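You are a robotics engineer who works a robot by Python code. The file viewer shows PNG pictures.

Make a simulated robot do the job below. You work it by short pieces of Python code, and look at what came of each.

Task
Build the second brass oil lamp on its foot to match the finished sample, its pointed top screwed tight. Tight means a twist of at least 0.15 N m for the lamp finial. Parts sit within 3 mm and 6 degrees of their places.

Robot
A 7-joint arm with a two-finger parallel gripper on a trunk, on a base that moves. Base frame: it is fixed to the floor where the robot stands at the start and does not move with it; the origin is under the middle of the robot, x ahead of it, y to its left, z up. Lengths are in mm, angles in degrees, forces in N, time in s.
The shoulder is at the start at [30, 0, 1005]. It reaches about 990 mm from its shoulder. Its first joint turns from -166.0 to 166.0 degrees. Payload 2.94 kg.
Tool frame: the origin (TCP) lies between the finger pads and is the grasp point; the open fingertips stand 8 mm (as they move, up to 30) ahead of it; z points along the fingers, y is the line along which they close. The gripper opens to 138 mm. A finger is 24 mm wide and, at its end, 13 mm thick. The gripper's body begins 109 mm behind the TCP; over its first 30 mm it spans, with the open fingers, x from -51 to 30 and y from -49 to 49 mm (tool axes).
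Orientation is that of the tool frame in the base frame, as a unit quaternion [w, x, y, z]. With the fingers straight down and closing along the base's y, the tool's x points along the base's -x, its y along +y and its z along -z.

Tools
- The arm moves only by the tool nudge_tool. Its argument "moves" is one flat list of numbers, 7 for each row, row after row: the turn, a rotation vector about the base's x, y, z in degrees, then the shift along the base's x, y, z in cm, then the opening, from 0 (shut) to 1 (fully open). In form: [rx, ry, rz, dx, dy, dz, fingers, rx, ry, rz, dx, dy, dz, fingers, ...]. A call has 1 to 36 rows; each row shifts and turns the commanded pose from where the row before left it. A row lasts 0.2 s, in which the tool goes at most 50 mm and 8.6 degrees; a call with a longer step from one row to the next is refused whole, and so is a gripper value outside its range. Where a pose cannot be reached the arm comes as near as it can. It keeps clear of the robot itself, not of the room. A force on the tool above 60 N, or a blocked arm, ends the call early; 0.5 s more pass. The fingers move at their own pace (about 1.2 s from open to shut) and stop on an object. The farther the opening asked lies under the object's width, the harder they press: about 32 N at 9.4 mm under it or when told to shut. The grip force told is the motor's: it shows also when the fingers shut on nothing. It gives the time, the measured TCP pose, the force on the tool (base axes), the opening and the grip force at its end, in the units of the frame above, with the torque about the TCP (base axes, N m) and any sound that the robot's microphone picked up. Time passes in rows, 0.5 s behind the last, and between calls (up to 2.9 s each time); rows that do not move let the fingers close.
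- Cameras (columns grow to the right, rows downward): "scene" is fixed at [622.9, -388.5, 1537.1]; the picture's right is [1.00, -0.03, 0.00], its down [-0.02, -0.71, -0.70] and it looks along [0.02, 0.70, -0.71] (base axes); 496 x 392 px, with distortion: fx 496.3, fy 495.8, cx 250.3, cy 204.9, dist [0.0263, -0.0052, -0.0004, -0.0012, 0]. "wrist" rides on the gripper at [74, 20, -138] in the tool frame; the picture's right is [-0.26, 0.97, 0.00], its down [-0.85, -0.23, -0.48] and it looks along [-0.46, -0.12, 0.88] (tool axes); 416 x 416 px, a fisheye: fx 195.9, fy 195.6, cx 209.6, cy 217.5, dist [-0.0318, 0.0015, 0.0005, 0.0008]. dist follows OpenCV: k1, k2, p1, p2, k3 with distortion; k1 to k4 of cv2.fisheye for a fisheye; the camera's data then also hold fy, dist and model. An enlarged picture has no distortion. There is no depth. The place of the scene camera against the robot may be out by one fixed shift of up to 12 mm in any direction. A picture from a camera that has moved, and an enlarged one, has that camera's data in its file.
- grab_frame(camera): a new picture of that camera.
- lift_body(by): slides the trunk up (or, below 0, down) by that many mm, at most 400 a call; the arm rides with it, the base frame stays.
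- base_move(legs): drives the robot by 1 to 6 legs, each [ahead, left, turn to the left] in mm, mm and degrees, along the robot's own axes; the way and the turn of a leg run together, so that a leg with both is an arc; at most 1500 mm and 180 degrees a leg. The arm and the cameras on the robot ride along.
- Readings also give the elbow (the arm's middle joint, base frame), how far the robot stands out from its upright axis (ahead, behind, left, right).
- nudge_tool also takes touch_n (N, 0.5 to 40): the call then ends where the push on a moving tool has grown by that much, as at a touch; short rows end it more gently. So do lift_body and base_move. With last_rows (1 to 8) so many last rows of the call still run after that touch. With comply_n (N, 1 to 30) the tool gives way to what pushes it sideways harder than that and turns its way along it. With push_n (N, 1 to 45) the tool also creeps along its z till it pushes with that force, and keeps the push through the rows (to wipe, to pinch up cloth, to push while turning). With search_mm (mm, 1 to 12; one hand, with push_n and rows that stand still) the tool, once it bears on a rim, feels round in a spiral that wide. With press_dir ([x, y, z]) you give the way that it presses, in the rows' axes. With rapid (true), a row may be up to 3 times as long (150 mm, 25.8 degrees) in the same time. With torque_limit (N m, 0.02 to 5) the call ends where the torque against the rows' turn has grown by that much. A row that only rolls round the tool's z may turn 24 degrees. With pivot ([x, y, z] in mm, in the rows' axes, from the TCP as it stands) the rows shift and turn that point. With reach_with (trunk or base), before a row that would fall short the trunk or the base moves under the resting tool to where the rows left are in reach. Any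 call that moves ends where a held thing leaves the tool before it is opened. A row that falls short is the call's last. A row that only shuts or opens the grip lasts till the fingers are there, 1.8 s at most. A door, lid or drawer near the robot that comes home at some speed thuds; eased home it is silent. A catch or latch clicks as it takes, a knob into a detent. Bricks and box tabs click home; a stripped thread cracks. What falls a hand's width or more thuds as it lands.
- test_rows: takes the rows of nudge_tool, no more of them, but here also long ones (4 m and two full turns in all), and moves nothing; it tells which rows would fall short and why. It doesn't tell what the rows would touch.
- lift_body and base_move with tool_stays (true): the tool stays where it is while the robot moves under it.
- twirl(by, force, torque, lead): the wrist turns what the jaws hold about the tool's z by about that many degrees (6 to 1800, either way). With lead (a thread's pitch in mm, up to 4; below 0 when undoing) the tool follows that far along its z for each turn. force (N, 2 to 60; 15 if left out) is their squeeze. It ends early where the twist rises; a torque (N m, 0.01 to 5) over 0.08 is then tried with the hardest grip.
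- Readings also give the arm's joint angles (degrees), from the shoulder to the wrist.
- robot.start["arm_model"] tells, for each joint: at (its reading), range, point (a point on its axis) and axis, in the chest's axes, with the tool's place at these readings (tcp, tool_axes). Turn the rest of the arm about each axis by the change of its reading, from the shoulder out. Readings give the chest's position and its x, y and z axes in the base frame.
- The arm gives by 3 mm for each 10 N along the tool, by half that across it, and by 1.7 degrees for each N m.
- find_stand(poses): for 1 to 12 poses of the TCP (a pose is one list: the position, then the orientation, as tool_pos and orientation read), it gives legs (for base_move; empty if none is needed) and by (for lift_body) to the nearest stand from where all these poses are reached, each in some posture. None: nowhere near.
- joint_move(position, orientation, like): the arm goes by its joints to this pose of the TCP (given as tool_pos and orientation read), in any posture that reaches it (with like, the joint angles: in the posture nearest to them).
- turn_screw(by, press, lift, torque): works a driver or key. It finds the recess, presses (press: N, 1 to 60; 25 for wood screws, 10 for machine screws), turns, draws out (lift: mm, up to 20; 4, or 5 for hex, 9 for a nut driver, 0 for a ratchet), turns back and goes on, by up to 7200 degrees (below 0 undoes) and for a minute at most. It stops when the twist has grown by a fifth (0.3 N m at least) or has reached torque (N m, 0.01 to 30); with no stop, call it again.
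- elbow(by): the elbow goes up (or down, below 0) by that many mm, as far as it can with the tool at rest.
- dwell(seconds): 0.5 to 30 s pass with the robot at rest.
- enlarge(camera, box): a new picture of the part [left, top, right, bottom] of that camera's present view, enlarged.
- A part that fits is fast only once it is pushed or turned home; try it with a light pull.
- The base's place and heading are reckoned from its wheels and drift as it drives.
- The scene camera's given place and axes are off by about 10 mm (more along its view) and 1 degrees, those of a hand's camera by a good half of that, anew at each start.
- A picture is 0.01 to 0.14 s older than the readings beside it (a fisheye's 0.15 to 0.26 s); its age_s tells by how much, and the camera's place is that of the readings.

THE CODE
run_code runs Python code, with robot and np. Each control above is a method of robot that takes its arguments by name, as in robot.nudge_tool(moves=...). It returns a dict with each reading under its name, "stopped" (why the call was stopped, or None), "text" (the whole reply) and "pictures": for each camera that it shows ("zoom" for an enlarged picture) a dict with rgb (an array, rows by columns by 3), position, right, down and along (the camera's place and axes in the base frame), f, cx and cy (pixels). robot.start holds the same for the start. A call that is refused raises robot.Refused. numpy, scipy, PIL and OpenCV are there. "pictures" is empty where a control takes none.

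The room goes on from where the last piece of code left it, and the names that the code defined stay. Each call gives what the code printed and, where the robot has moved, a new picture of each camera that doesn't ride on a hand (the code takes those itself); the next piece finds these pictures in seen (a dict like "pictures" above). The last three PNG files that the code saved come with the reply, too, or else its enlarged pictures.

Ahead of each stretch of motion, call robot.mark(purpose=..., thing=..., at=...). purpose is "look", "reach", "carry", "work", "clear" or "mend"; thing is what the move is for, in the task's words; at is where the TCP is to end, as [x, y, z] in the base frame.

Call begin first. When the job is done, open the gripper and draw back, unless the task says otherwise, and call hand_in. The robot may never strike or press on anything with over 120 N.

Request:
begin()

```text
The code runs in /workdir/runs/start0.
clock: 0.0
tool_pos: [431.8, -10.1, 1110.5]
orientation: [0.001, 0.001, 1.0, 0.0]
ft_force: [-0.7, -0.3, 0.6]
torque: [-0.05, -0.01, -0.02]
width: 137.8
finger_force: 0.1
joint angles: [-7.2, 2.8, -9.1, 89.5, 0.4, 87.8, -1.9]
elbow: [81.1, 1.7, 1362.9]
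trunk travel left (down, up): [-225.0, 229.0]
robot x, y, heading: [1.5, -0.6, 0.0]
stands out: [483.0, 283.0, 283.0, 283.0]
chest position: [0.1, -0.3, 1005.7]
chest axes: [[1.0, 0.0, 0.0], [0.0, 1.0, 0.0], [0.0, 0.0, 1.0]]
at 0 s; pictures: scene
```

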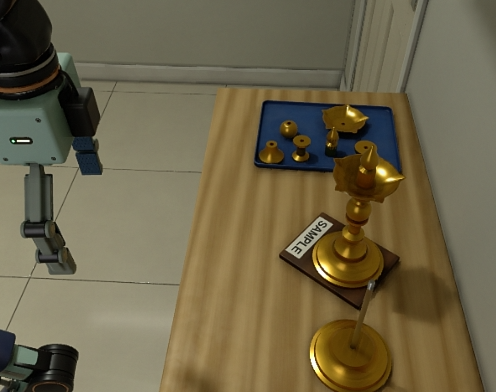

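```python
print(robot.start.keys())
for k,v in robot.start.items():
    if k not in('pictures',): print(k, v)
p=robot.start['pictures']['scene']
print({k:(v if k!='rgb' else v.shape) for k,v in p.items()})
z1=robot.enlarge(camera='scene',box=[245,85,405,185])
z2=robot.enlarge(camera='scene',box=[275,135,425,315])
z3=robot.enlarge(camera='scene',box=[290,270,420,392])
print({k:(v if k!='rgb' else v.shape) for k,v in z1['pictures']['zoom'].items()})
```

```text
dict_keys(['stopped', 'text', 'clock', 'tool_pos', 'orientation', 'ft_force', 'torque', 'width', 'finger_force', 'joint angles', 'elbow', 'trunk travel left (down, up)', 'robot x, y, heading', 'stands out', 'chest position', 'chest axes', 'pictures', 'arm_model'])
stopped None
text clock: 0.0
tool_pos: [431.8, -10.1, 1110.5]
orientation: [0.001, 0.001, 1.0, 0.0]
ft_force: [-0.7, -0.3, 0.6]
torque: [-0.05, -0.01, -0.02]
width: 137.8
finger_force: 0.1
joint angles: [-7.2, 2.8, -9.1, 89.5, 0.4, 87.8, -1.9]
elbow: [81.1, 1.7, 1362.9]
trunk travel left (down, up): [-225.0, 229.0]
robot x, y, heading: [1.5, -0.6, 0.0]
stands out: [483.0, 283.0, 283.0, 283.0]
chest position: [0.1, -0.3, 1005.7]
chest axes: [[1.0, 0.0, 0.0], [0.0, 1.0, 0.0], [0.0, 0.0, 1.0]]
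clock 0.0
tool_pos [431.8, -10.1, 1110.5]
orientation [0.001, 0.001, 1.0, 0.0]
ft_force [-0.7, -0.3, 0.6]
torque [-0.05, -0.01, -0.02]
width 137.8
finger_force 0.1
joint angles [-7.2, 2.8, -9.1, 89.5, 0.4, 87.8, -1.9]
elbow [81.1, 1.7, 1362.9]
trunk travel left (down, up) [-225.0, 229.0]
robot x, y, heading [1.5, -0.6, 0.0]
stands out [483.0, 283.0, 283.0, 283.0]
chest position [0.1, -0.3, 1005.7]
chest axes [[1.0, 0.0, 0.0], [0.0, 1.0, 0.0], [0.0, 0.0, 1.0]]
arm_model {'at': [-7.18, 2.78, -9.1, 89.49, 0.44, 87.75, -1.93], 'range': [[-164.0, 164.0], [-84.0, 118.0], [-147.0, 147.0], [2.0, 147.0], [-164.0, 164.0], [-115.0, 115.0], [-172.0, 172.0]], 'point': [[30.0, 0.0, -140.0], [30.0, 0.0, 0.0], [35.2, 0.7, 107.9], [81.5, 1.0, 357.9], [194.7, -2.5, 387.7], [432.4, -10.5, 378.4], [432.4, -10.5, 308.4]], 'axis': [[0.0, 0.0, -1.0], [-0.125, 0.9922, 0.0], [0.0482, 0.0061, 0.9988], [0.0334, 0.9994, -0.0077], [0.9987, -0.0336, -0.0391], [0.0337, 0.9994, 0.0001], [0.0001, 0.0001, -1.0]], 'slides': [False, False, False, False, False, False, False], 'tcp': [432.4, -10.5, 106.4], 'tool_axes': [[-1.0, 0.0, -0.0001], [0.0, 1.0, 0.0001], [0.0001, 0.0001, -1.0]]}
{'position': array([ 622.9, -388.5, 1537.1]), 'right': array([ 0.9996, -0.0276,  0.    ]), 'down': array([-0.0197, -0.7124, -0.7015]), 'along': array([ 0.0194,  0.7012, -0.7127]), 'f': 496.3, 'cx': 250.3, 'cy': 204.9, 'fy': 495.8, 'dist': array([ 0.0263, -0.0052, -0.0004, -0.0012,  0.    ]), 'model': 'radial', 'age_s': 0.054, 'rgb': (392, 496, 3)}
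{'position': array([ 622.9, -388.5, 1537.1]), 'right': array([ 0.9996, -0.0276,  0.    ]), 'down': array([-0.0197, -0.7124, -0.7015]), 'along': array([ 0.0194,  0.7012, -0.7127]), 'f': 1541.3, 'cx': 16.3, 'cy': 410.7, 'age_s': 0.054, 'rgb': (388, 496, 3)}
at 0 s; pictures: 002_zoom.png, 003_zoom.png, 004_zoom.png
```

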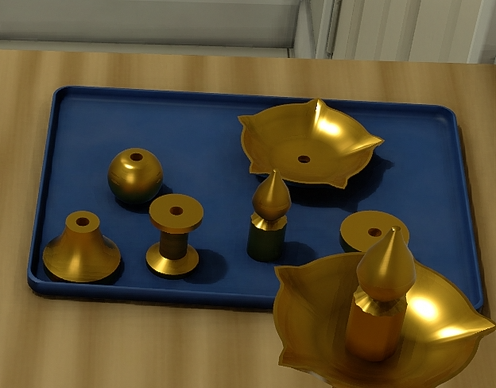

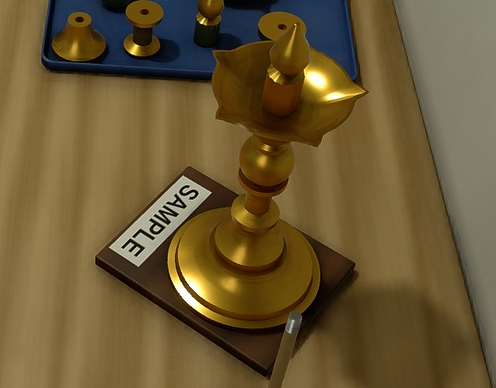

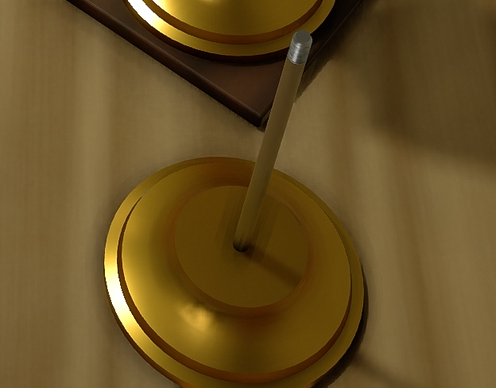

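```python
from PIL import Image
import cv2
def save(p,name,s=1):
    im=Image.fromarray(np.asarray(p['rgb']).astype(np.uint8))
    if s!=1: im=im.resize((int(im.width*s),int(im.height*s)),Image.LANCZOS)
    im.save(name)
za=robot.enlarge(camera='scene',box=[325,180,405,260])['pictures']['zoom']
zb=robot.enlarge(camera='scene',box=[250,110,330,175])['pictures']['zoom']
w0=robot.grab_frame(camera='wrist')['pictures']['wrist']
print({k:(v if k!='rgb' else v.shape) for k,v in w0.items()})
save(za,'a.png',2);save(zb,'b.png',2);save(w0,'w0.png',2)
```

```text
{'position': array([ 359.1,    8.3, 1248.8]), 'right': array([0.2617, 0.9652, 0.0024]), 'down': array([ 0.8477, -0.2309,  0.4776]), 'along': array([ 0.4615, -0.1229, -0.8787]), 'f': 195.9, 'cx': 209.6, 'cy': 217.5, 'fy': 195.6, 'dist': array([-0.0318,  0.0015,  0.0005,  0.0008]), 'model': 'fisheye', 'age_s': 0.171, 'rgb': (416, 416, 3)}
at 0 s; pictures: a.png, b.png, w0.png
```

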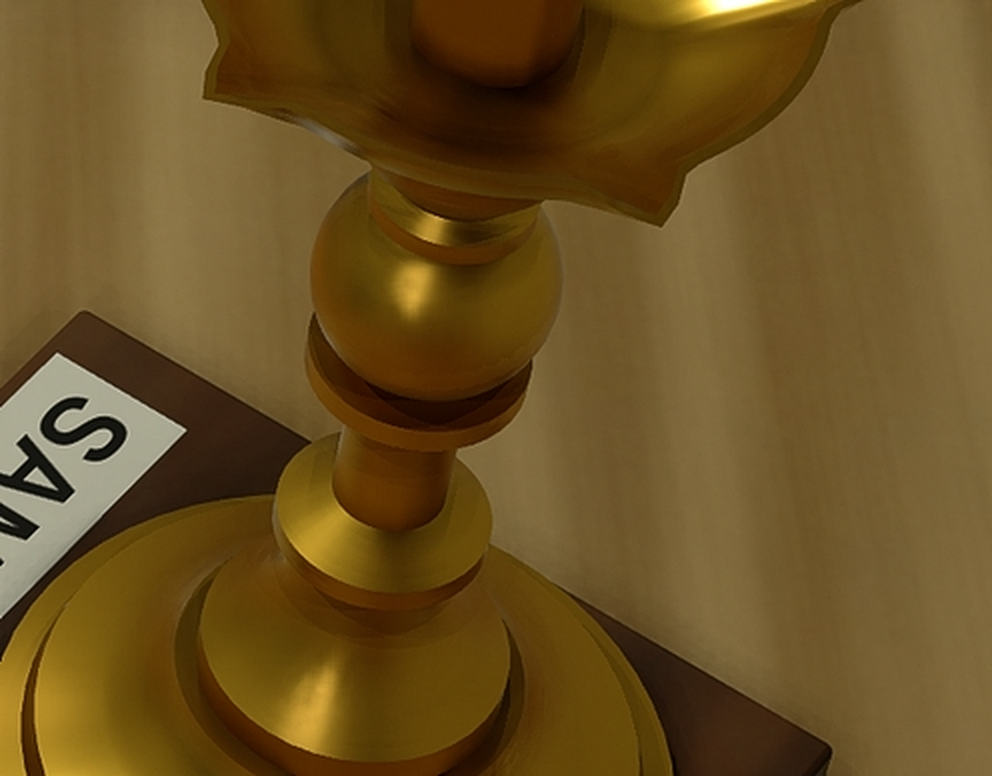

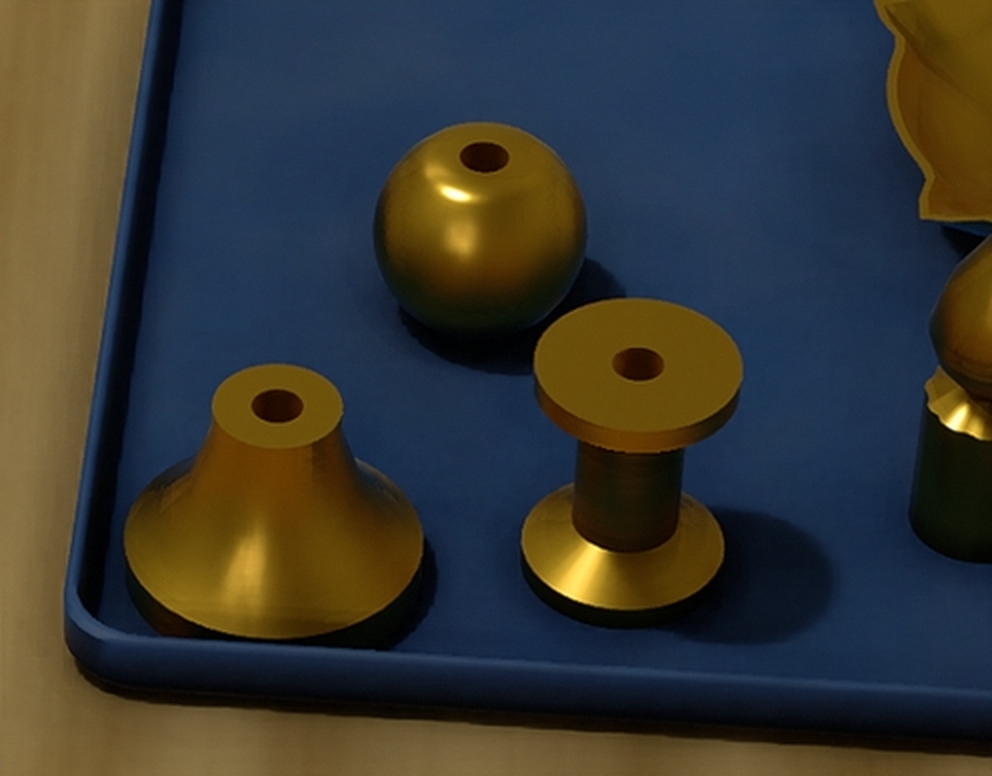

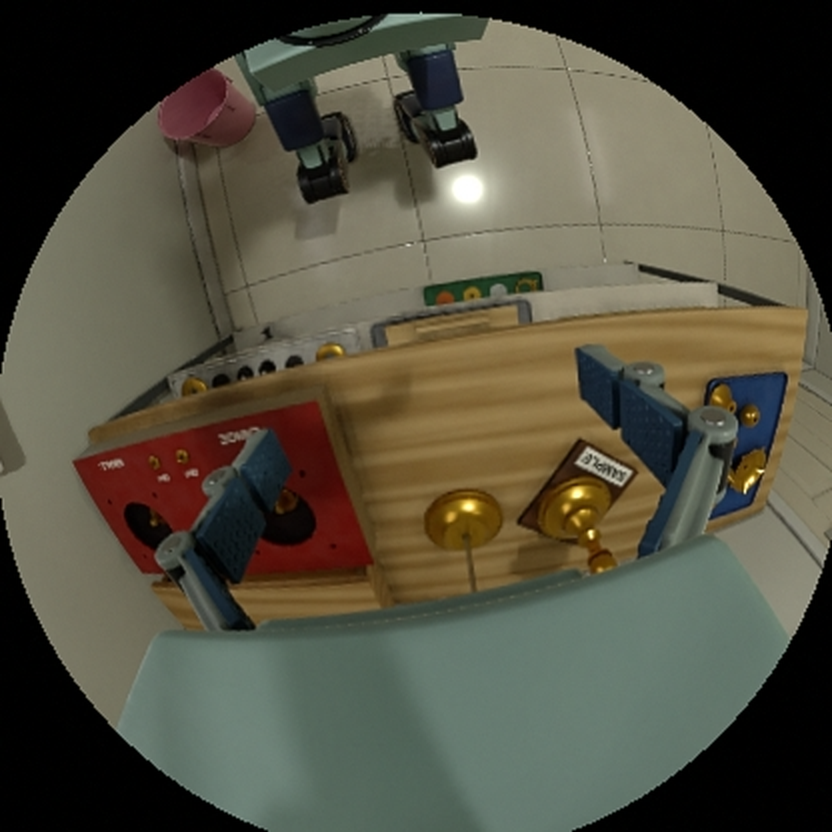

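```python
wa=robot.enlarge(camera='wrist',box=[200,220,330,310])['pictures']['zoom']
wb=robot.enlarge(camera='wrist',box=[340,175,410,265])['pictures']['zoom']
zc=robot.enlarge(camera='scene',box=[315,95,395,170])['pictures']['zoom']
for p in (wa,wb,zc): print({k:(v if k!='rgb' else v.shape) for k,v in p.items()})
save(wa,'a.png',2);save(wb,'b.png',2);save(zc,'c.png',2)
```

```text
{'position': array([ 359.1,    8.3, 1248.8]), 'right': array([0.2617, 0.9652, 0.0024]), 'down': array([ 0.8477, -0.2309,  0.4776]), 'along': array([ 0.4615, -0.1229, -0.8787]), 'f': 486.9, 'cx': 26.0, 'cy': 54.8, 'age_s': 0.171, 'rgb': (416, 416, 3)}
{'position': array([ 359.1,    8.3, 1248.8]), 'right': array([0.2617, 0.9652, 0.0024]), 'down': array([ 0.8477, -0.2309,  0.4776]), 'along': array([ 0.4615, -0.1229, -0.8787]), 'f': 395.4, 'cx': -316.8, 'cy': 198.0, 'age_s': 0.171, 'rgb': (416, 416, 3)}
{'position': array([ 622.9, -388.5, 1537.1]), 'right': array([ 0.9996, -0.0276,  0.    ]), 'down': array([-0.0197, -0.7124, -0.7015]), 'along': array([ 0.0194,  0.7012, -0.7127]), 'f': 2568.2, 'cx': -293.3, 'cy': 568.3, 'age_s': 0.054, 'rgb': (388, 496, 3)}
at 0 s; pictures: a.png, b.png, c.png
```

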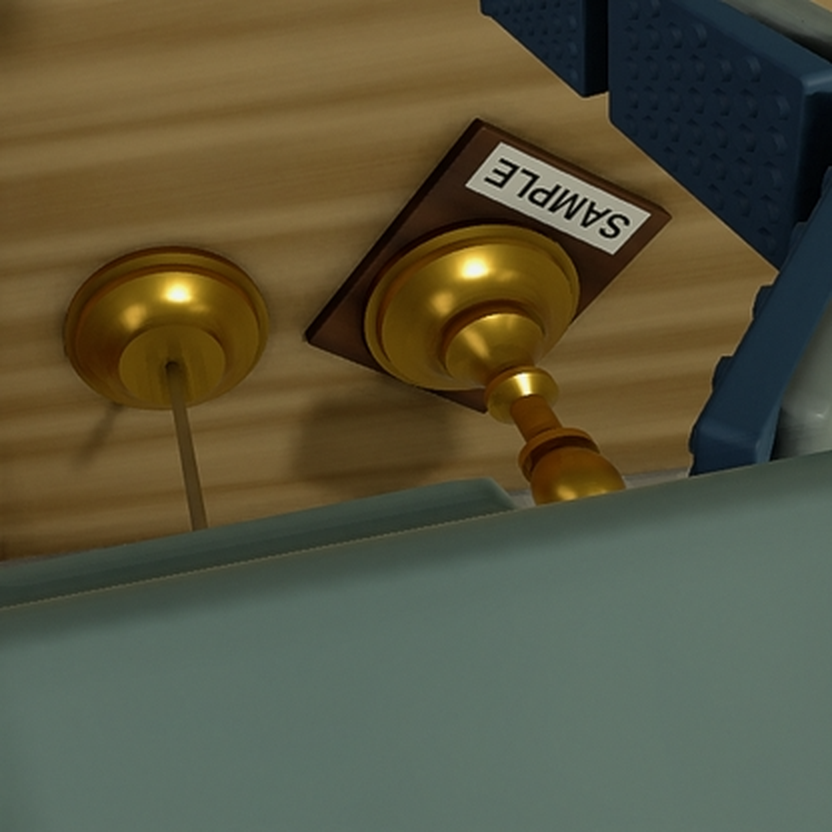

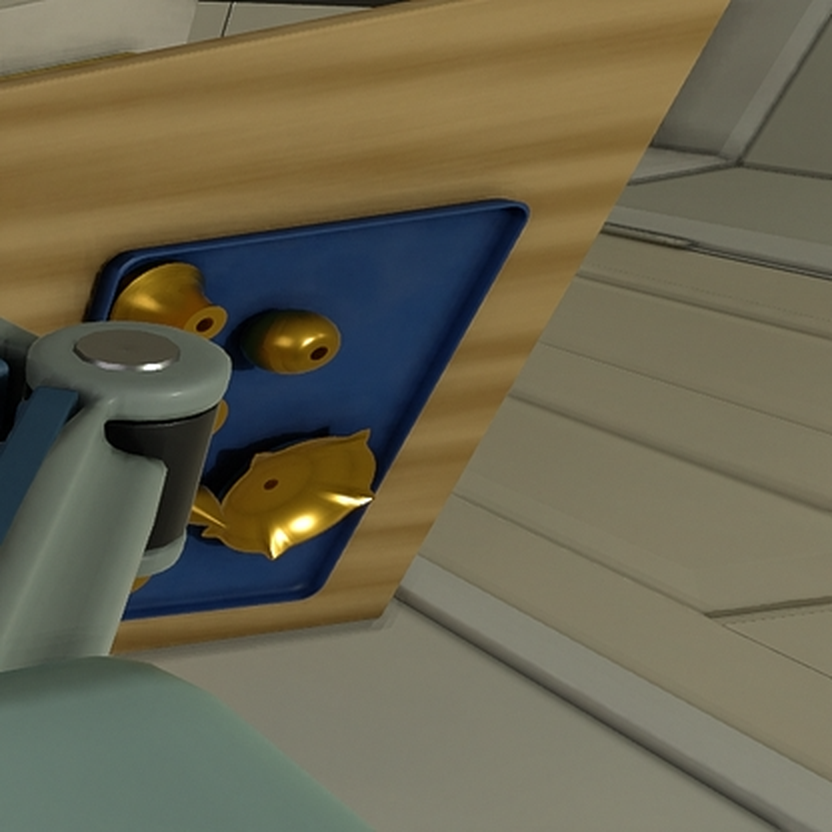

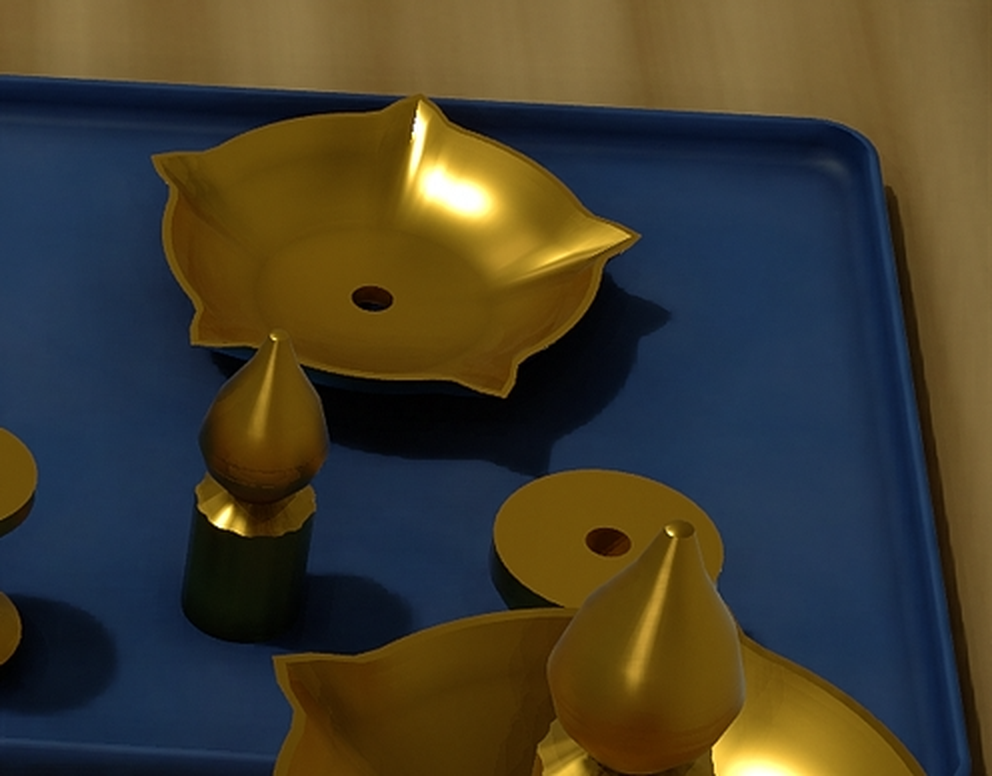

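```python
from scipy.spatial.transform import Rotation as Rot
z1=z1['pictures']['zoom'] if 'pictures' in z1 else z1
z2=z2['pictures']['zoom'] if 'pictures' in z2 else z2
z3=z3['pictures']['zoom'] if 'pictures' in z3 else z3
def Rm(p): return np.array([p['right'],p['down'],p['along']]).T
def ray(p,u,v,s=1):
    u=(u+.5)/s-.5; v=(v+.5)/s-.5
    if 'model' in p:
        K=np.array([[p['f'],0,p['cx']],[0,p['fy'],p['cy']],[0,0,1]])
        pt=np.array([[[u,v]]],float)
        if p['model']=='fisheye': x,y=cv2.fisheye.undistortPoints(pt,K,np.array(p['dist']))[0,0]
        else: x,y=cv2.undistortPoints(pt,K,np.array(p['dist']))[0,0]
    else: x,y=(u-p['cx'])/p['f'],(v-p['cy'])/p['f']
    d=Rm(p)@np.array([x,y,1.]); return np.array(p['position'],float),d/np.linalg.norm(d)
def proj(p,X,s=1):
    X=np.atleast_2d(np.array(X,float)); c=(X-p['position'])@Rm(p)
    if 'model' in p:
        K=np.array([[p['f'],0,p['cx']],[0,p['fy'],p['cy']],[0,0,1]])
        if p['model']=='fisheye': uv=cv2.fisheye.projectPoints(c[None],np.zeros(3),np.zeros(3),K,np.array(p['dist']))[0][0]
        else: uv=cv2.projectPoints(c,np.zeros(3),np.zeros(3),K,np.array(p['dist']))[0][:,0]
    else: uv=np.c_[c[:,0]/c[:,2]*p['f']+p['cx'],c[:,1]/c[:,2]*p['f']+p['cy']]
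    return (uv+.5)*s-.5
def tri(rs):
    A=np.zeros((3,3));b=np.zeros(3)
    for o,d in rs:
        M=np.eye(3)-np.outer(d,d);A+=M;b+=M@o
    X=np.linalg.solve(A,b)
    return X,[round(float(np.linalg.norm(np.cross(X-o,d))),1) for o,d in rs]
def onz(r,z): o,d=r; return o+d*(z-o[2])/d[2]
np.set_printoptions(precision=1,suppress=True)
C={'rodbase':(ray(z3,241,247),ray(wa,174,365,2)),
'bl':(ray(z2,95,256),ray(wa,478,119,2)),'bt':(ray(z2,188,166),ray(wa,672,213,2)),'br':(ray(z2,355,263),ray(wa,486,408,2)),'bb':(ray(z2,268,365),ray(wa,305,336,2)),
'bell':(ray(zb,278,405,2),ray(wb,204,325,2)),'ball':(ray(zb,484,157,2),ray(wb,319,353,2)),'dish':(ray(zc,372,298,2),ray(wb,270,484,2)),
'dtipL':(ray(zc,152,157,2),ray(wb,369,430,2)),'dtipT':(ray(zc,420,95,2),ray(wb,374,499,2)),'dtipR':(ray(zc,640,236,2),ray(wb,275,559,2))}
for k,v in C.items(): print(k,*tri(v))
```

```text
rodbase [784.5 -17.7 818.9] [16.1, 16.1]
bl [680.4 180.3 799.1] [23.1, 23.1]
bt [779.2 290.5 791.1] [23.5, 23.5]
br [911.4 175.3 788. ] [21.5, 21.5]
bb [810.9  67.7 796.8] [22.9, 22.9]
bell [688.8 472.8 819.7] [26.0, 26.0]
ball [736.8 561.  809.7] [27.0, 27.0]
dish [875.7 595.7 778.2] [28.0, 28.0]
dtipL [827.  634.2 792.9] [27.9, 27.9]
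dtipT [897.2 660.1 791.3] [28.4, 28.4]
dtipR [939.9 601.6 791.7] [27.2, 27.2]
at 0 s; pictures: none, as the robot has not moved
```

```python
zf=robot.enlarge(camera='scene',box=[0,120,160,280])['pictures']['zoom']
wf1=robot.enlarge(camera='wrist',box=[270,155,350,235])['pictures']['zoom']
wf2=robot.enlarge(camera='wrist',box=[85,205,165,285])['pictures']['zoom']
save(zf,'a.png',2);save(wf1,'b.png',2);save(wf2,'c.png',2)
T0=np.array([431.8,-10.1,1110.5])
for sy in (1,-1):
  for sx in (1,-1):
    X=T0+[sx*12,sy*69,-8]
    print(sx,sy,proj(zf,X,2),proj(wf1 if sy>0 else wf2,X,2))
```

```text
1 1 [[523.9 371.6]] [[157.5 541.3]]
-1 1 [[430.  373.4]] [[144.7 353.9]]
1 -1 [[403.9 816.9]] [[657.9 336.5]]
-1 -1 [[292.5 819.4]] [[568.2 169.1]]
at 0 s; pictures: a.png, b.png, c.png
```

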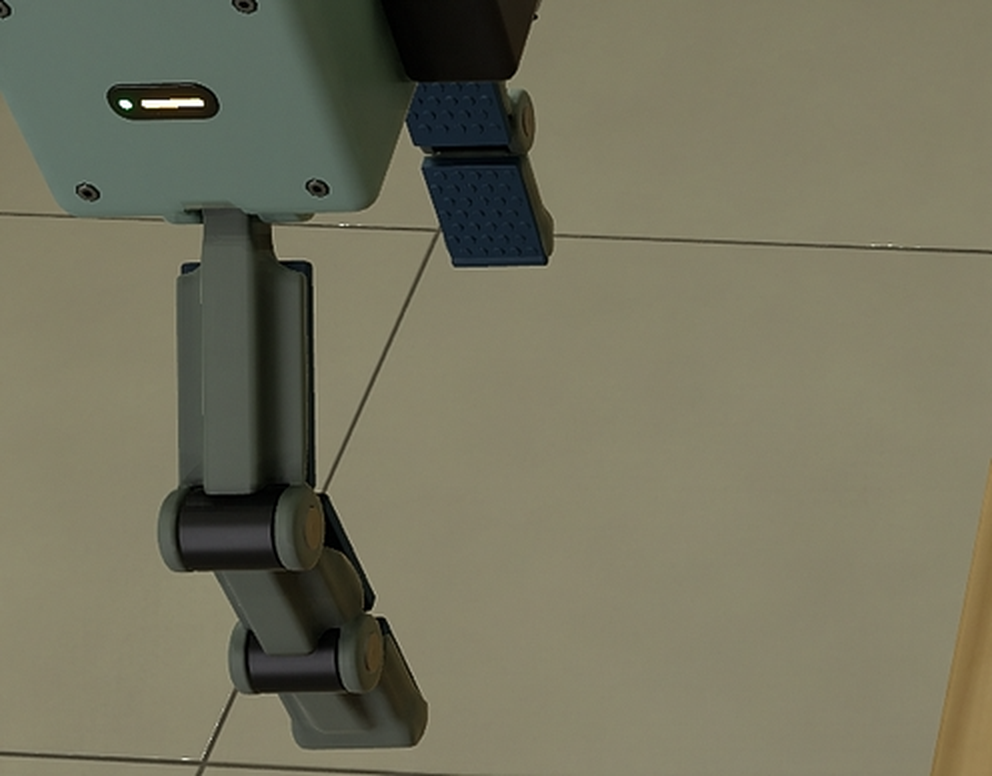

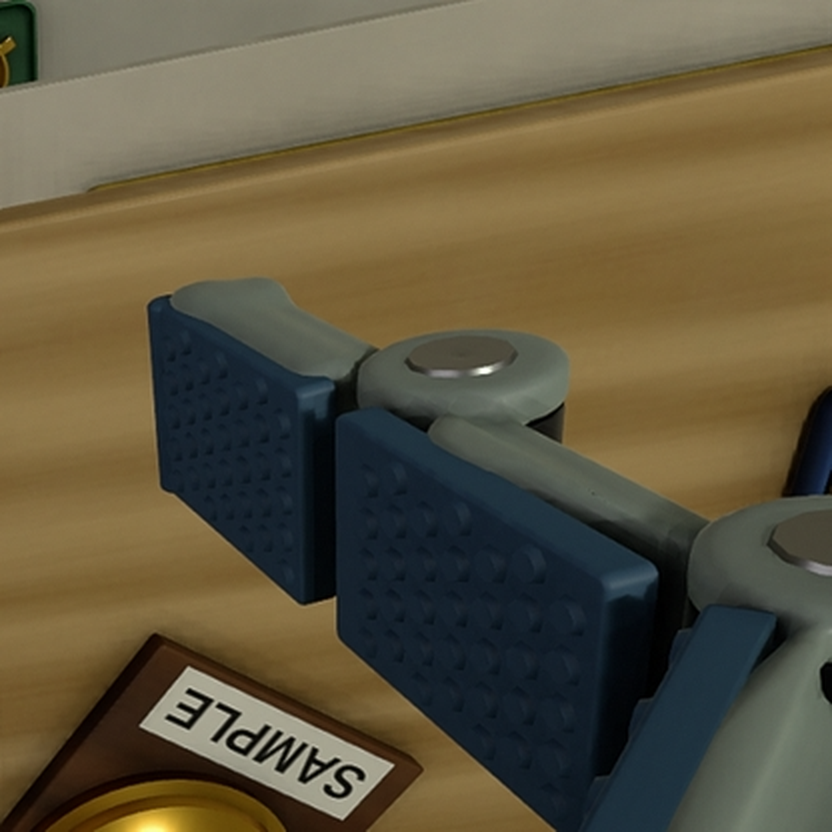

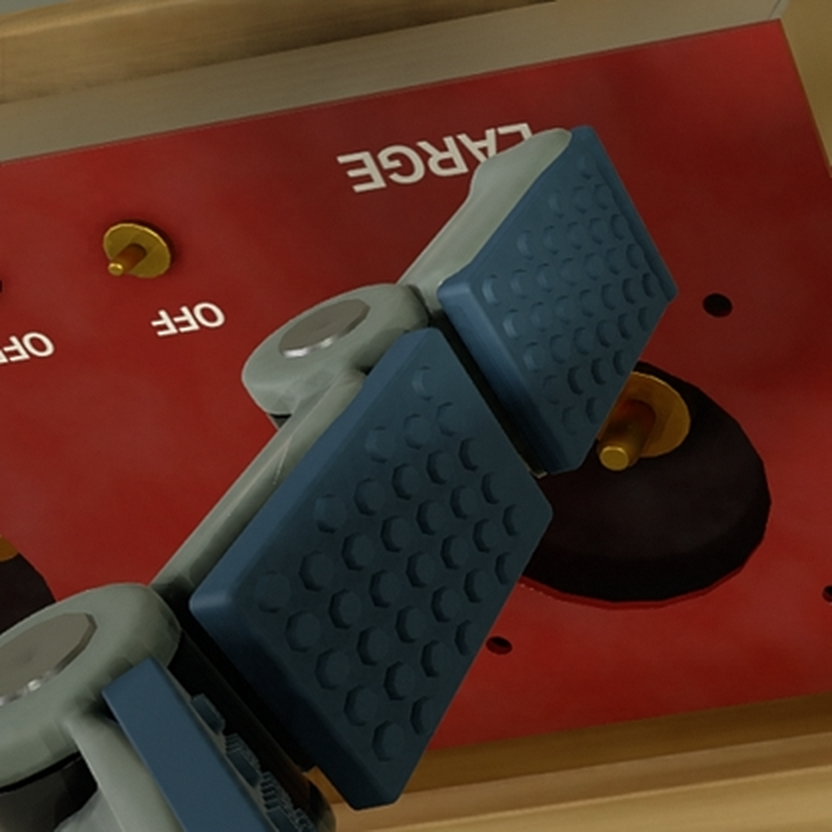

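```python
S0=robot.start['pictures']['scene']
print(onz(ray(zf,438,230,2),0), onz(ray(zf,203,763,2),0))
for uv in [(424,241),(604,225),(725,231),(248,287),(568,68),(388,78)]: print(uv,onz(ray(w0,*uv,2),0))
wg=robot.enlarge(camera='wrist',box=[190,80,330,150])['pictures']['zoom']
wh=robot.enlarge(camera='wrist',box=[330,90,410,170])['pictures']['zoom']
zg=robot.enlarge(camera='scene',box=[60,60,260,180])['pictures']['zoom']
save(wg,'a.png',2);save(wh,'b.png',2);save(zg,'c.png',2)
```

```text
[-130.3 1392.3    0. ] [-179.   761.1    0. ]
(424, 241) [359.4  25.    0. ]
(604, 225) [408.6 630.3   0. ]
(725, 231) [ 452.  1216.8    0. ]
(248, 287) [ 315.1 -573.7    0. ]
(568, 68) [-193.3  669.3    0. ]
(388, 78) [-236.7   70.5    0. ]
at 0 s; pictures: a.png, b.png, c.png
```

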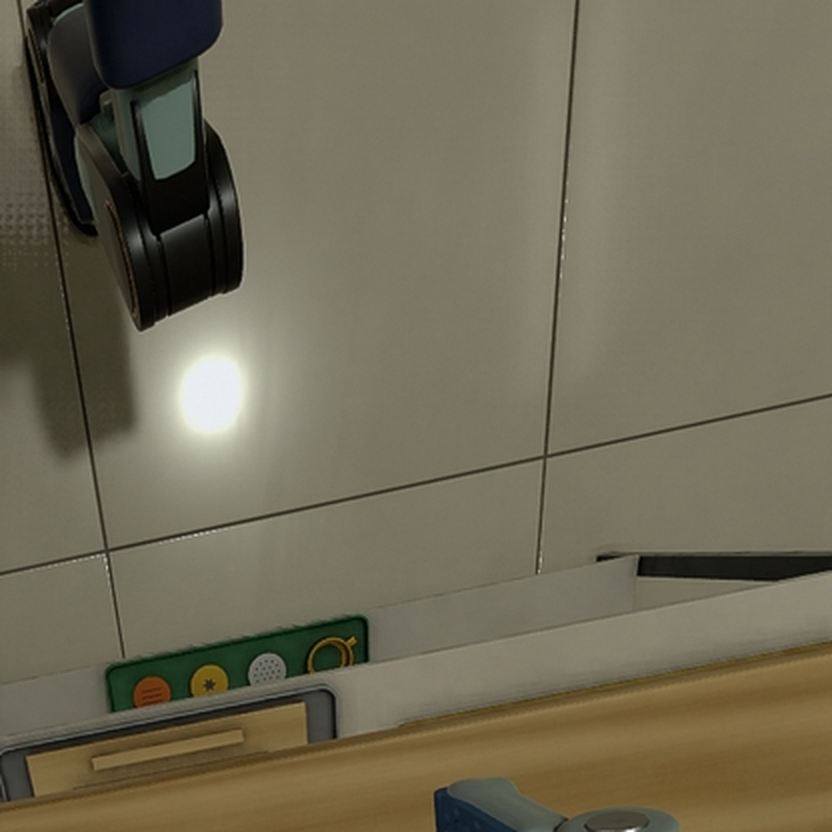

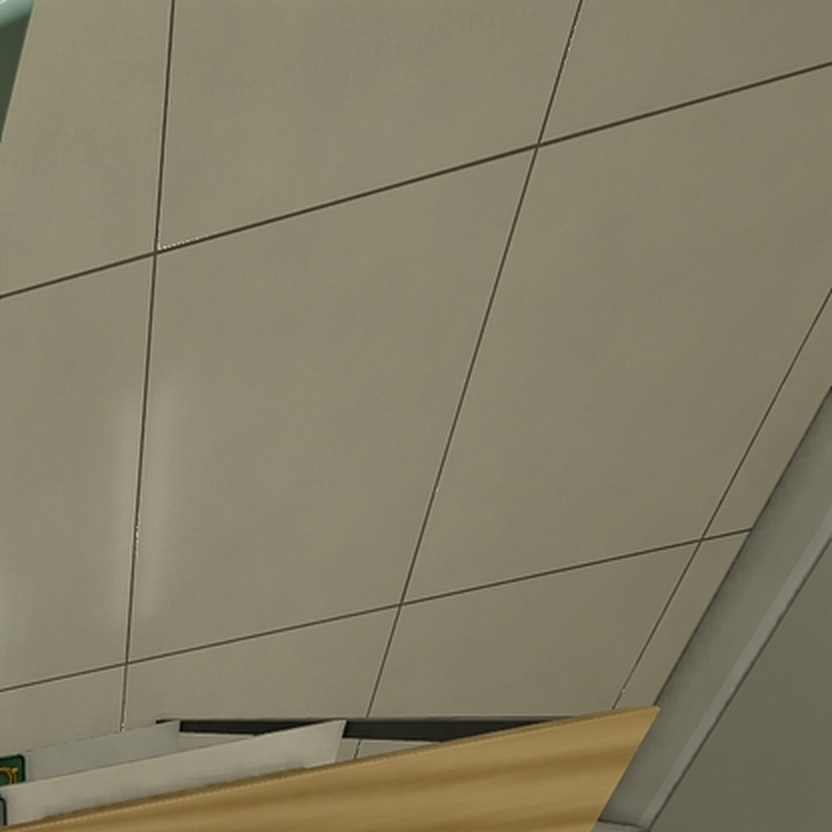

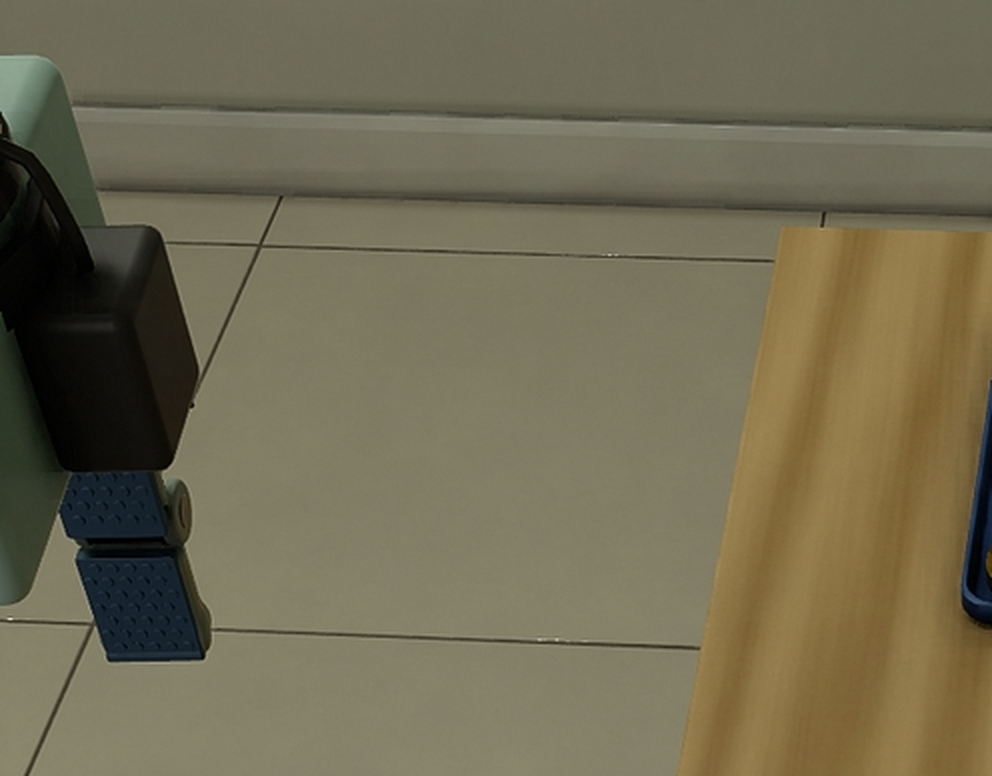

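```python
from scipy.optimize import least_squares
def q2R(q): return Rot.from_quat([q[1],q[2],q[3],q[0]]).as_matrix()
def R2q(R): x,y,z,w=Rot.from_matrix(R).as_quat(); return [w,x,y,z]
CAL={'s':np.zeros(6),'w':np.zeros(6)}
def isscene(p): return np.linalg.norm(np.array(p['position'])-S0['position'])<1
def cal(p,c=None):
    c=c or CAL
    k=c['s'] if isscene(p) else c['w']
    R=Rm(p); U,_,Vt=np.linalg.svd(R); R=U@Vt
    R2=R@Rot.from_rotvec(np.radians(k[:3])).as_matrix()
    q=dict(p); q['position']=np.array(p['position'],float)+R@k[3:]
    q['right'],q['down'],q['along']=R2.T
    return q
def res(p,X,u,v,s,c):
    o,d=ray(cal(p,c),u,v,s); e=X-o; e/=np.linalg.norm(e)
    return np.cross(d,e)*1000  # mrad
PT={'rodbase':((z3,241,247,1),(wa,174,365,2)),
'bl':((z2,95,256,1),(wa,478,119,2)),'bt':((z2,188,166,1),(wa,672,213,2)),'bb':((z2,268,365,1),(wa,305,336,2)),
'bell':((zb,278,405,2),(wb,204,325,2)),'ball':((zb,484,157,2),(wb,319,353,2)),'dish':((zc,372,298,2),(wb,270,484,2)),
'dtipL':((zc,152,157,2),(wb,369,430,2)),'dtipT':((zc,420,95,2),(wb,374,499,2)),'dtipR':((zc,640,236,2),(wb,275,559,2)),
'tcorner':((zg,782,228,2),(wh,659,706,2))}
GR=[(wg,107,551,0,0),(wg,546,457,0,1),(wh,127,663,0,1),(wh,401,604,0,2),(wh,702,540,0,3),(wh,156,252,-1,1),(wh,538,146,-1,2),(zf,438,230,-1,2),(zf,203,763,-1,1),(zg,261,246,-1,3),(zg,93,624,-1,2)]
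FG=[(zf,453,266,-1,1),(zf,549,264,1,1),(wf1,149,304,-1,1),(wf1,161,489,1,1),(wf2,591,127,-1,-1),(wf2,677,293,1,-1)]
names=list(PT)
def f(x):
    c={'s':x[:6],'w':x[6:12]}; gx,gy,ga,gs=x[12:16]; hw,tz,fw=x[16:19]; P=x[19:].reshape(-1,3)
    r=[x[:3]/1.,x[3:6]/13.,x[6:9]/.6,x[9:12]/5,[(gs-600)/3,(hw-69)/.7,(tz-8)/1,(fw-12)/.5]]
    for n,X in zip(names,P):
        for p,u,v,s in PT[n]: r.append(res(p,X,u,v,s,c)/1.5)
    for p,u,v,i,j in GR:
        a=np.radians(ga);X=np.array([gx+gs*(i*np.cos(a)-j*np.sin(a)),gy+gs*(i*np.sin(a)+j*np.cos(a)),0]); r.append(res(p,X,u,v,2,c)/1.5)
    for p,u,v,sx,sy in FG:
        r.append(res(p,T0+[sx*fw,sy*hw,-tz],u,v,2,c)/(1.5 if isscene(p) else 4))
    r.append([(P[1,2]-P[2,2])/2,(P[1,2]-P[3,2])/2,(P[7,2]-P[8,2])/2,(P[7,2]-P[9,2])/2])
    return np.concatenate(r)
x0=np.r_[np.zeros(12),360,25,-4,600,69,8,12,np.concatenate([tri([ray(*o) for o in PT[n]])[0] for n in names])]
sol=least_squares(f,x0)
x=sol.x; np.set_printoptions(precision=2,suppress=True)
print(sol.cost,x[:6],x[6:12],x[12:19])
for n,X in zip(names,x[19:].reshape(-1,3)): print(n,X)
print(np.abs(sol.fun).max(), np.sqrt(np.diag(np.linalg.inv(sol.jac.T@sol.jac)))[:25])
CAL={'s':x[:6].copy(),'w':x[6:12].copy()}
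```

```text
17.05870158517924 [-1.55 -0.57  0.05 -0.26 11.52  1.08] [-0.    0.44  0.62 -2.99  5.58 -1.86] [368.03  35.87  -4.8  600.59  68.9    8.15  11.95]
rodbase [786.08 -31.16 807.9 ]
bl [681.04 169.05 783.72]
bt [776.13 274.57 783.87]
bb [811.68  54.02 783.98]
bell [682.05 446.46 820.32]
ball [726.17 525.36 815.72]
dish [860.09 557.5  785.6 ]
dtipL [811.73 591.94 801.83]
dtipT [877.97 614.22 801.91]
dtipR [920.06 559.92 801.42]
tcorner [554.06 736.85 772.66]
2.5678659907851786 [0.16 0.27 0.27 4.05 2.12 6.93 0.26 0.21 0.24 0.77 0.95 1.81 5.69 3.1
 0.29 1.98 0.63 0.97 0.29 4.61 2.13 5.56 3.37 2.67 5.37]
at 0 s; pictures: none, as the robot has not moved
```

```python
from PIL import ImageDraw
def rect(p,ax,z0,z1,hw,sc=4,grid=10,gain=1.5):
    q=cal(p); d=np.array([ax[0]-q['position'][0],ax[1]-q['position'][1],0]); d/=np.linalg.norm(d)
    e=np.array([d[1],-d[0],0])
    U,Z=np.meshgrid(np.arange(-hw*sc,hw*sc)/sc,z1-np.arange(int((z1-z0)*sc))/sc)
    X=np.array([ax[0],ax[1],0])+U[...,None]*e+Z[...,None]*np.array([0,0,1])
    uv=proj(q,X.reshape(-1,3)).reshape(U.shape+(2,)).astype(np.float32)
    im=cv2.remap(np.asarray(p['rgb']).astype(np.uint8),uv[...,0],uv[...,1],cv2.INTER_CUBIC)
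    im=(255*(im/255.)**(1/gain)).astype(np.uint8)
    I=Image.fromarray(im); D=ImageDraw.Draw(I,'RGBA')
    for z in range(int(np.ceil(z0/grid)*grid),int(z1),grid):
        y=(z1-z)*sc; D.line([0,y,I.width,y],fill=(255,255,255,60)); D.text((2,y-10),str(z),fill=(255,255,255,255))
    for u in range(-int(hw/grid)*grid,int(hw),grid):
        xx=(u+hw)*sc; D.line([xx,0,xx,I.height],fill=(255,255,255,60) if u else (0,255,255,110)); D.text((xx+2,2),str(u),fill=(255,255,255,255))
    return I
def hcat(L):
    I=Image.new('RGB',(sum(i.width for i in L),max(i.height for i in L))); x=0
    for i in L: I.paste(i,(x,0)); x+=i.width
    return I
# sample axis: vertical through finial tip and foot centre
def vaxis(p1,uv1,s1,z):
    return onz(ray(cal(p1),*uv1,s1),z)
sb=onz(ray(cal(z2),243,268),790); print('sample foot',sb)
o,d=ray(cal(zc),679,528,2); t=np.dot(sb[:2]-o[:2],d[:2])/np.dot(d[:2],d[:2]); print('tip',o+t*d)
rb=np.array([786.08,-31.16,807.9])
o,d=ray(cal(z3),302,38); t=np.dot(rb[:2]-o[:2],d[:2])/np.dot(d[:2],d[:2]); print('rod tip',o+t*d)
hcat([rect(z2,sb,720,1090,80,3),rect(z3,rb,720,1090,80,3)]).save('a.png')
```

```text
sample foot [807.47 150.12 790.  ]
tip [ 806.78  150.36 1061.36]
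rod tip [784.79 -30.59 984.13]
at 0 s; pictures: a.png
```

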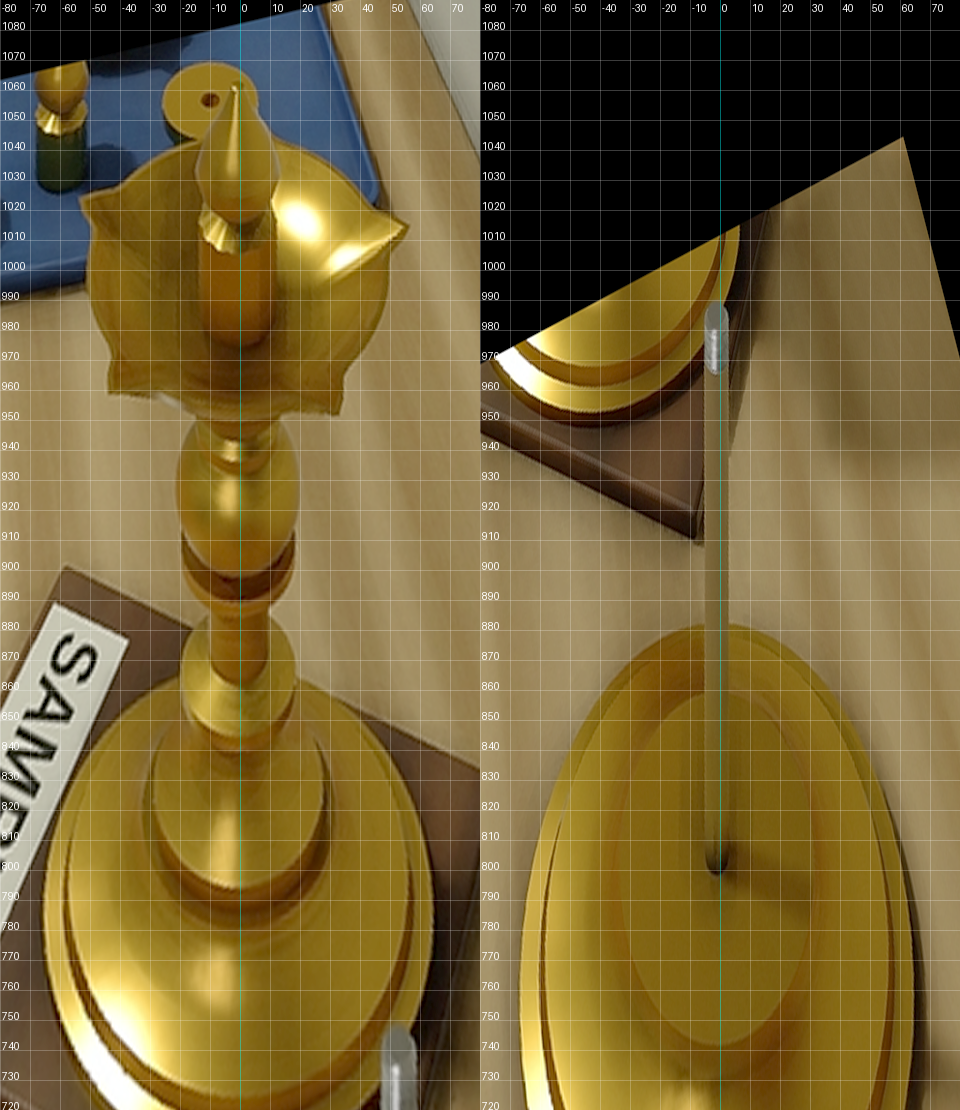

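```python
zt=776
bell=np.array([682.05,446.46]); ball=np.array([726.17,525.36]); dish=np.array([860.09,557.5])
print('spool base',onz(ray(cal(zb),623,552,2),zt+4), 'fin base',onz(ray(cal(zc),243,600,2),zt), 'bell base', onz(ray(cal(zb),274,540,2),zt+8))
spool=onz(ray(cal(zb),623,545,2),zt+5)[:2]; fin=onz(ray(cal(zc),243,600,2),zt)[:2]
print('unk',[onz(ray(cal(zc),607,542,2),z) for z in (785,795,815,825)])
unk=onz(ray(cal(zc),607,542,2),795)[:2]
hcat([rect(zb,bell,745,855,35,6),rect(zb,spool,745,855,25,6),rect(zb,ball,745,855,25,6)]).save('a.png')
hcat([rect(zc,fin,745,865,20,5),rect(zc,unk,745,865,30,5),rect(zc,dish,745,865,65,5)]).save('b.png')
zs=robot.enlarge(camera='scene',box=[325,135,410,215])['pictures']['zoom']
hcat([rect(za,sb,780,970,40,5),rect(zs,sb,910,1080,60,5)]).save('c.png')
```

```text
spool base [748.62 449.34 780.  ] fin base [818.58 462.81 776.  ] bell base [682.34 450.21 784.  ]
unk [array([899.12, 469.47, 785.  ]), array([895.4 , 457.83, 795.  ]), array([887.95, 434.54, 815.  ]), array([884.23, 422.9 , 825.  ])]
at 0 s; pictures: a.png, b.png, c.png
```

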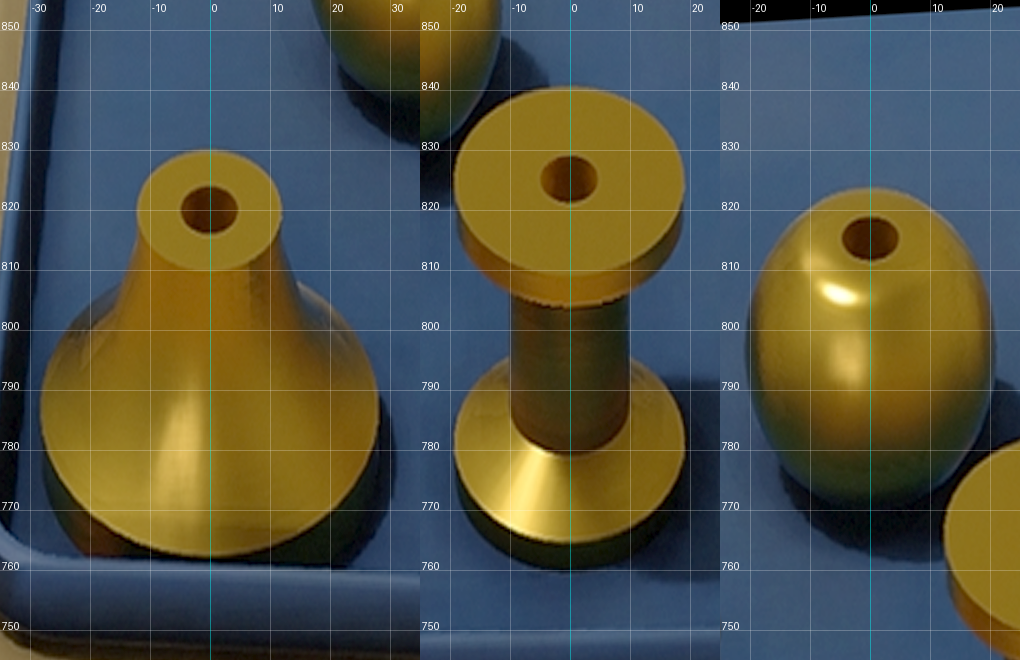

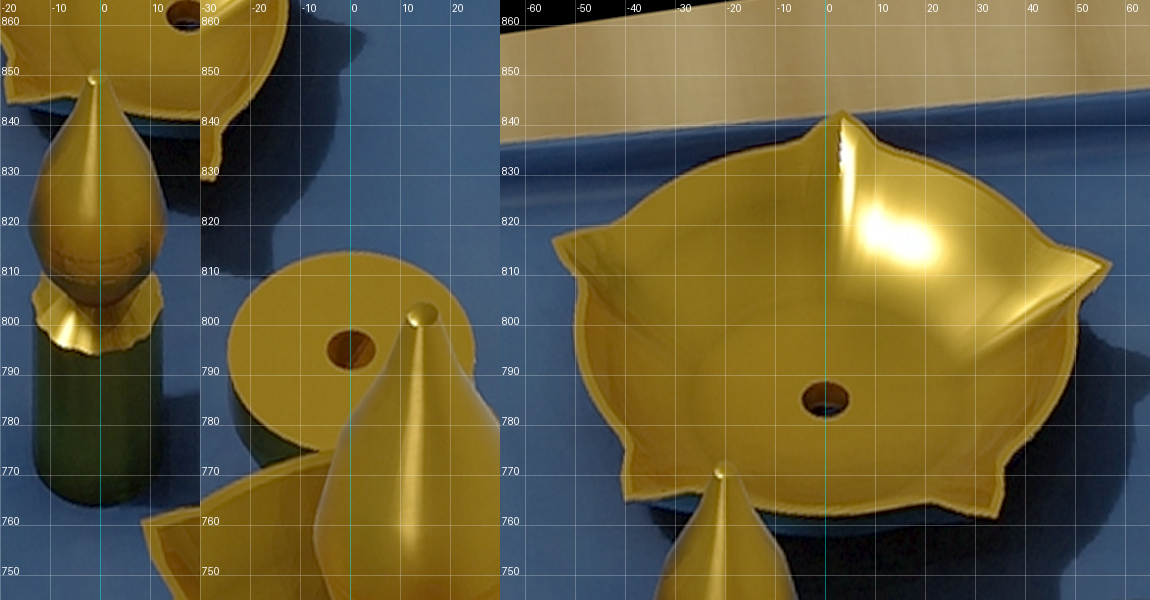

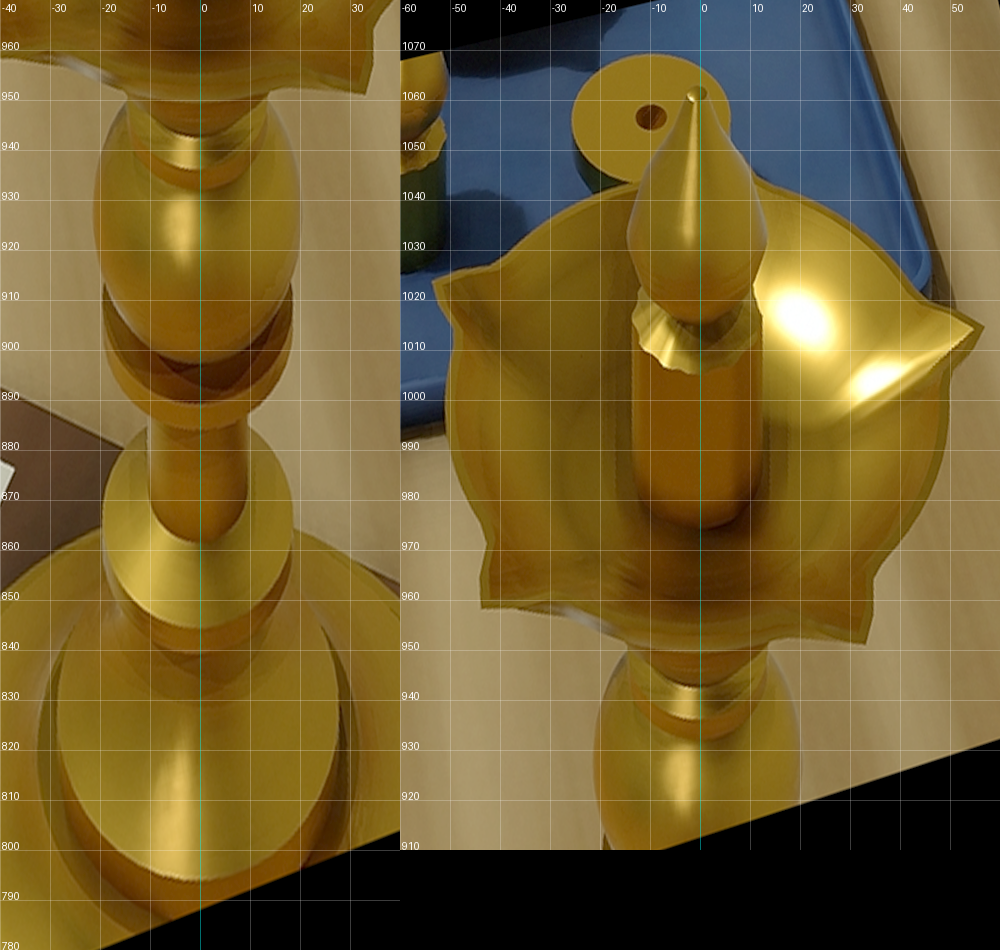

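```python
W=cal(w0)
print('leg foot',onz(ray(cal(wh),157,720,2),0))
print('table edge',[onz(ray(cal(wg),*uv,2),774) for uv in [(0,801),(400,727),(830,645)]])
print('apron end dirs',[onz(ray(cal(wh),345,720,2),z) for z in (400,500,600)],[onz(ray(cal(wh),178,724,2),z) for z in (100,200,300)])
print('grey tray',[onz(ray(cal(wg),335,688,2),z) for z in (400,500,600)])
print('red box corners',[[onz(ray(W,*uv,2),z) for z in (830,860,900)] for uv in [(322,401),(373,565)]], [onz(ray(W,*uv,2),774) for uv in [(337,390),(388,600)]])
def Rtool(yaw,tilt,roll=0):
    R0=np.diag([-1.,1,-1])
    return Rot.from_euler('z',yaw,degrees=True).as_matrix()@Rot.from_euler('y',-tilt,degrees=True).as_matrix()@R0@Rot.from_euler('z',roll,degrees=True).as_matrix()
print(Rtool(0,30))
def pose(p,R): return [float(v) for v in list(p)+R2q(R)]
P=[pose([670,446,835],Rtool(10,30)),pose([877,440,835],Rtool(10,30)),pose([850,555,815],Rtool(20,30)),pose([818,463,815],Rtool(10,0)),pose([786,-31,1040],Rtool(-20,0)),pose([775,-27,860],Rtool(-20,30)),pose([775,-27,1060],Rtool(-20,30))]
print(robot.find_stand(poses=P))
wi=robot.enlarge(camera='wrist',box=[30,130,280,320])['pictures']['zoom']; save(wi,'a.png',2)
```

```text
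leg foot [559.28 707.1    0.  ]
table edge [array([478.1 , -83.13, 774.  ]), array([500.32, 160.72, 774.  ]), array([521.03, 403.34, 774.  ])]
apron end dirs [array([582.18, 792.09, 400.  ]), array([556.39, 699.75, 500.  ]), array([530.6 , 607.42, 600.  ])] [array([564.91, 697.92, 100.  ]), array([547.33, 637.77, 200.  ]), array([529.75, 577.62, 300.  ])]
grey tray [array([550.1 , 220.97, 400.  ]), array([528.08, 195.58, 500.  ]), array([506.05, 170.19, 600.  ])]
red box corners [[array([ 507.87, -151.24,  830.  ]), array([ 497.54, -140.2 ,  860.  ]), array([ 483.77, -125.49,  900.  ])], [array([ 790.34, -184.89,  830.  ]), array([ 759.98, -171.47,  860.  ]), array([ 719.5 , -153.58,  900.  ])]] [array([ 518.16, -146.1 ,  774.  ]), array([ 954.68, -217.89,  774.  ])]
[[-0.87  0.    0.5 ]
 [ 0.    1.    0.  ]
 [-0.5   0.   -0.87]]
{'stopped': None, 'text': 'legs: [[225.0, 375.0, 0.0]]\nby: 200.0', 'legs': [[225.0, 375.0, 0.0]], 'by': 200.0, 'pictures': {}}
at 0 s; pictures: scene, a.png
```

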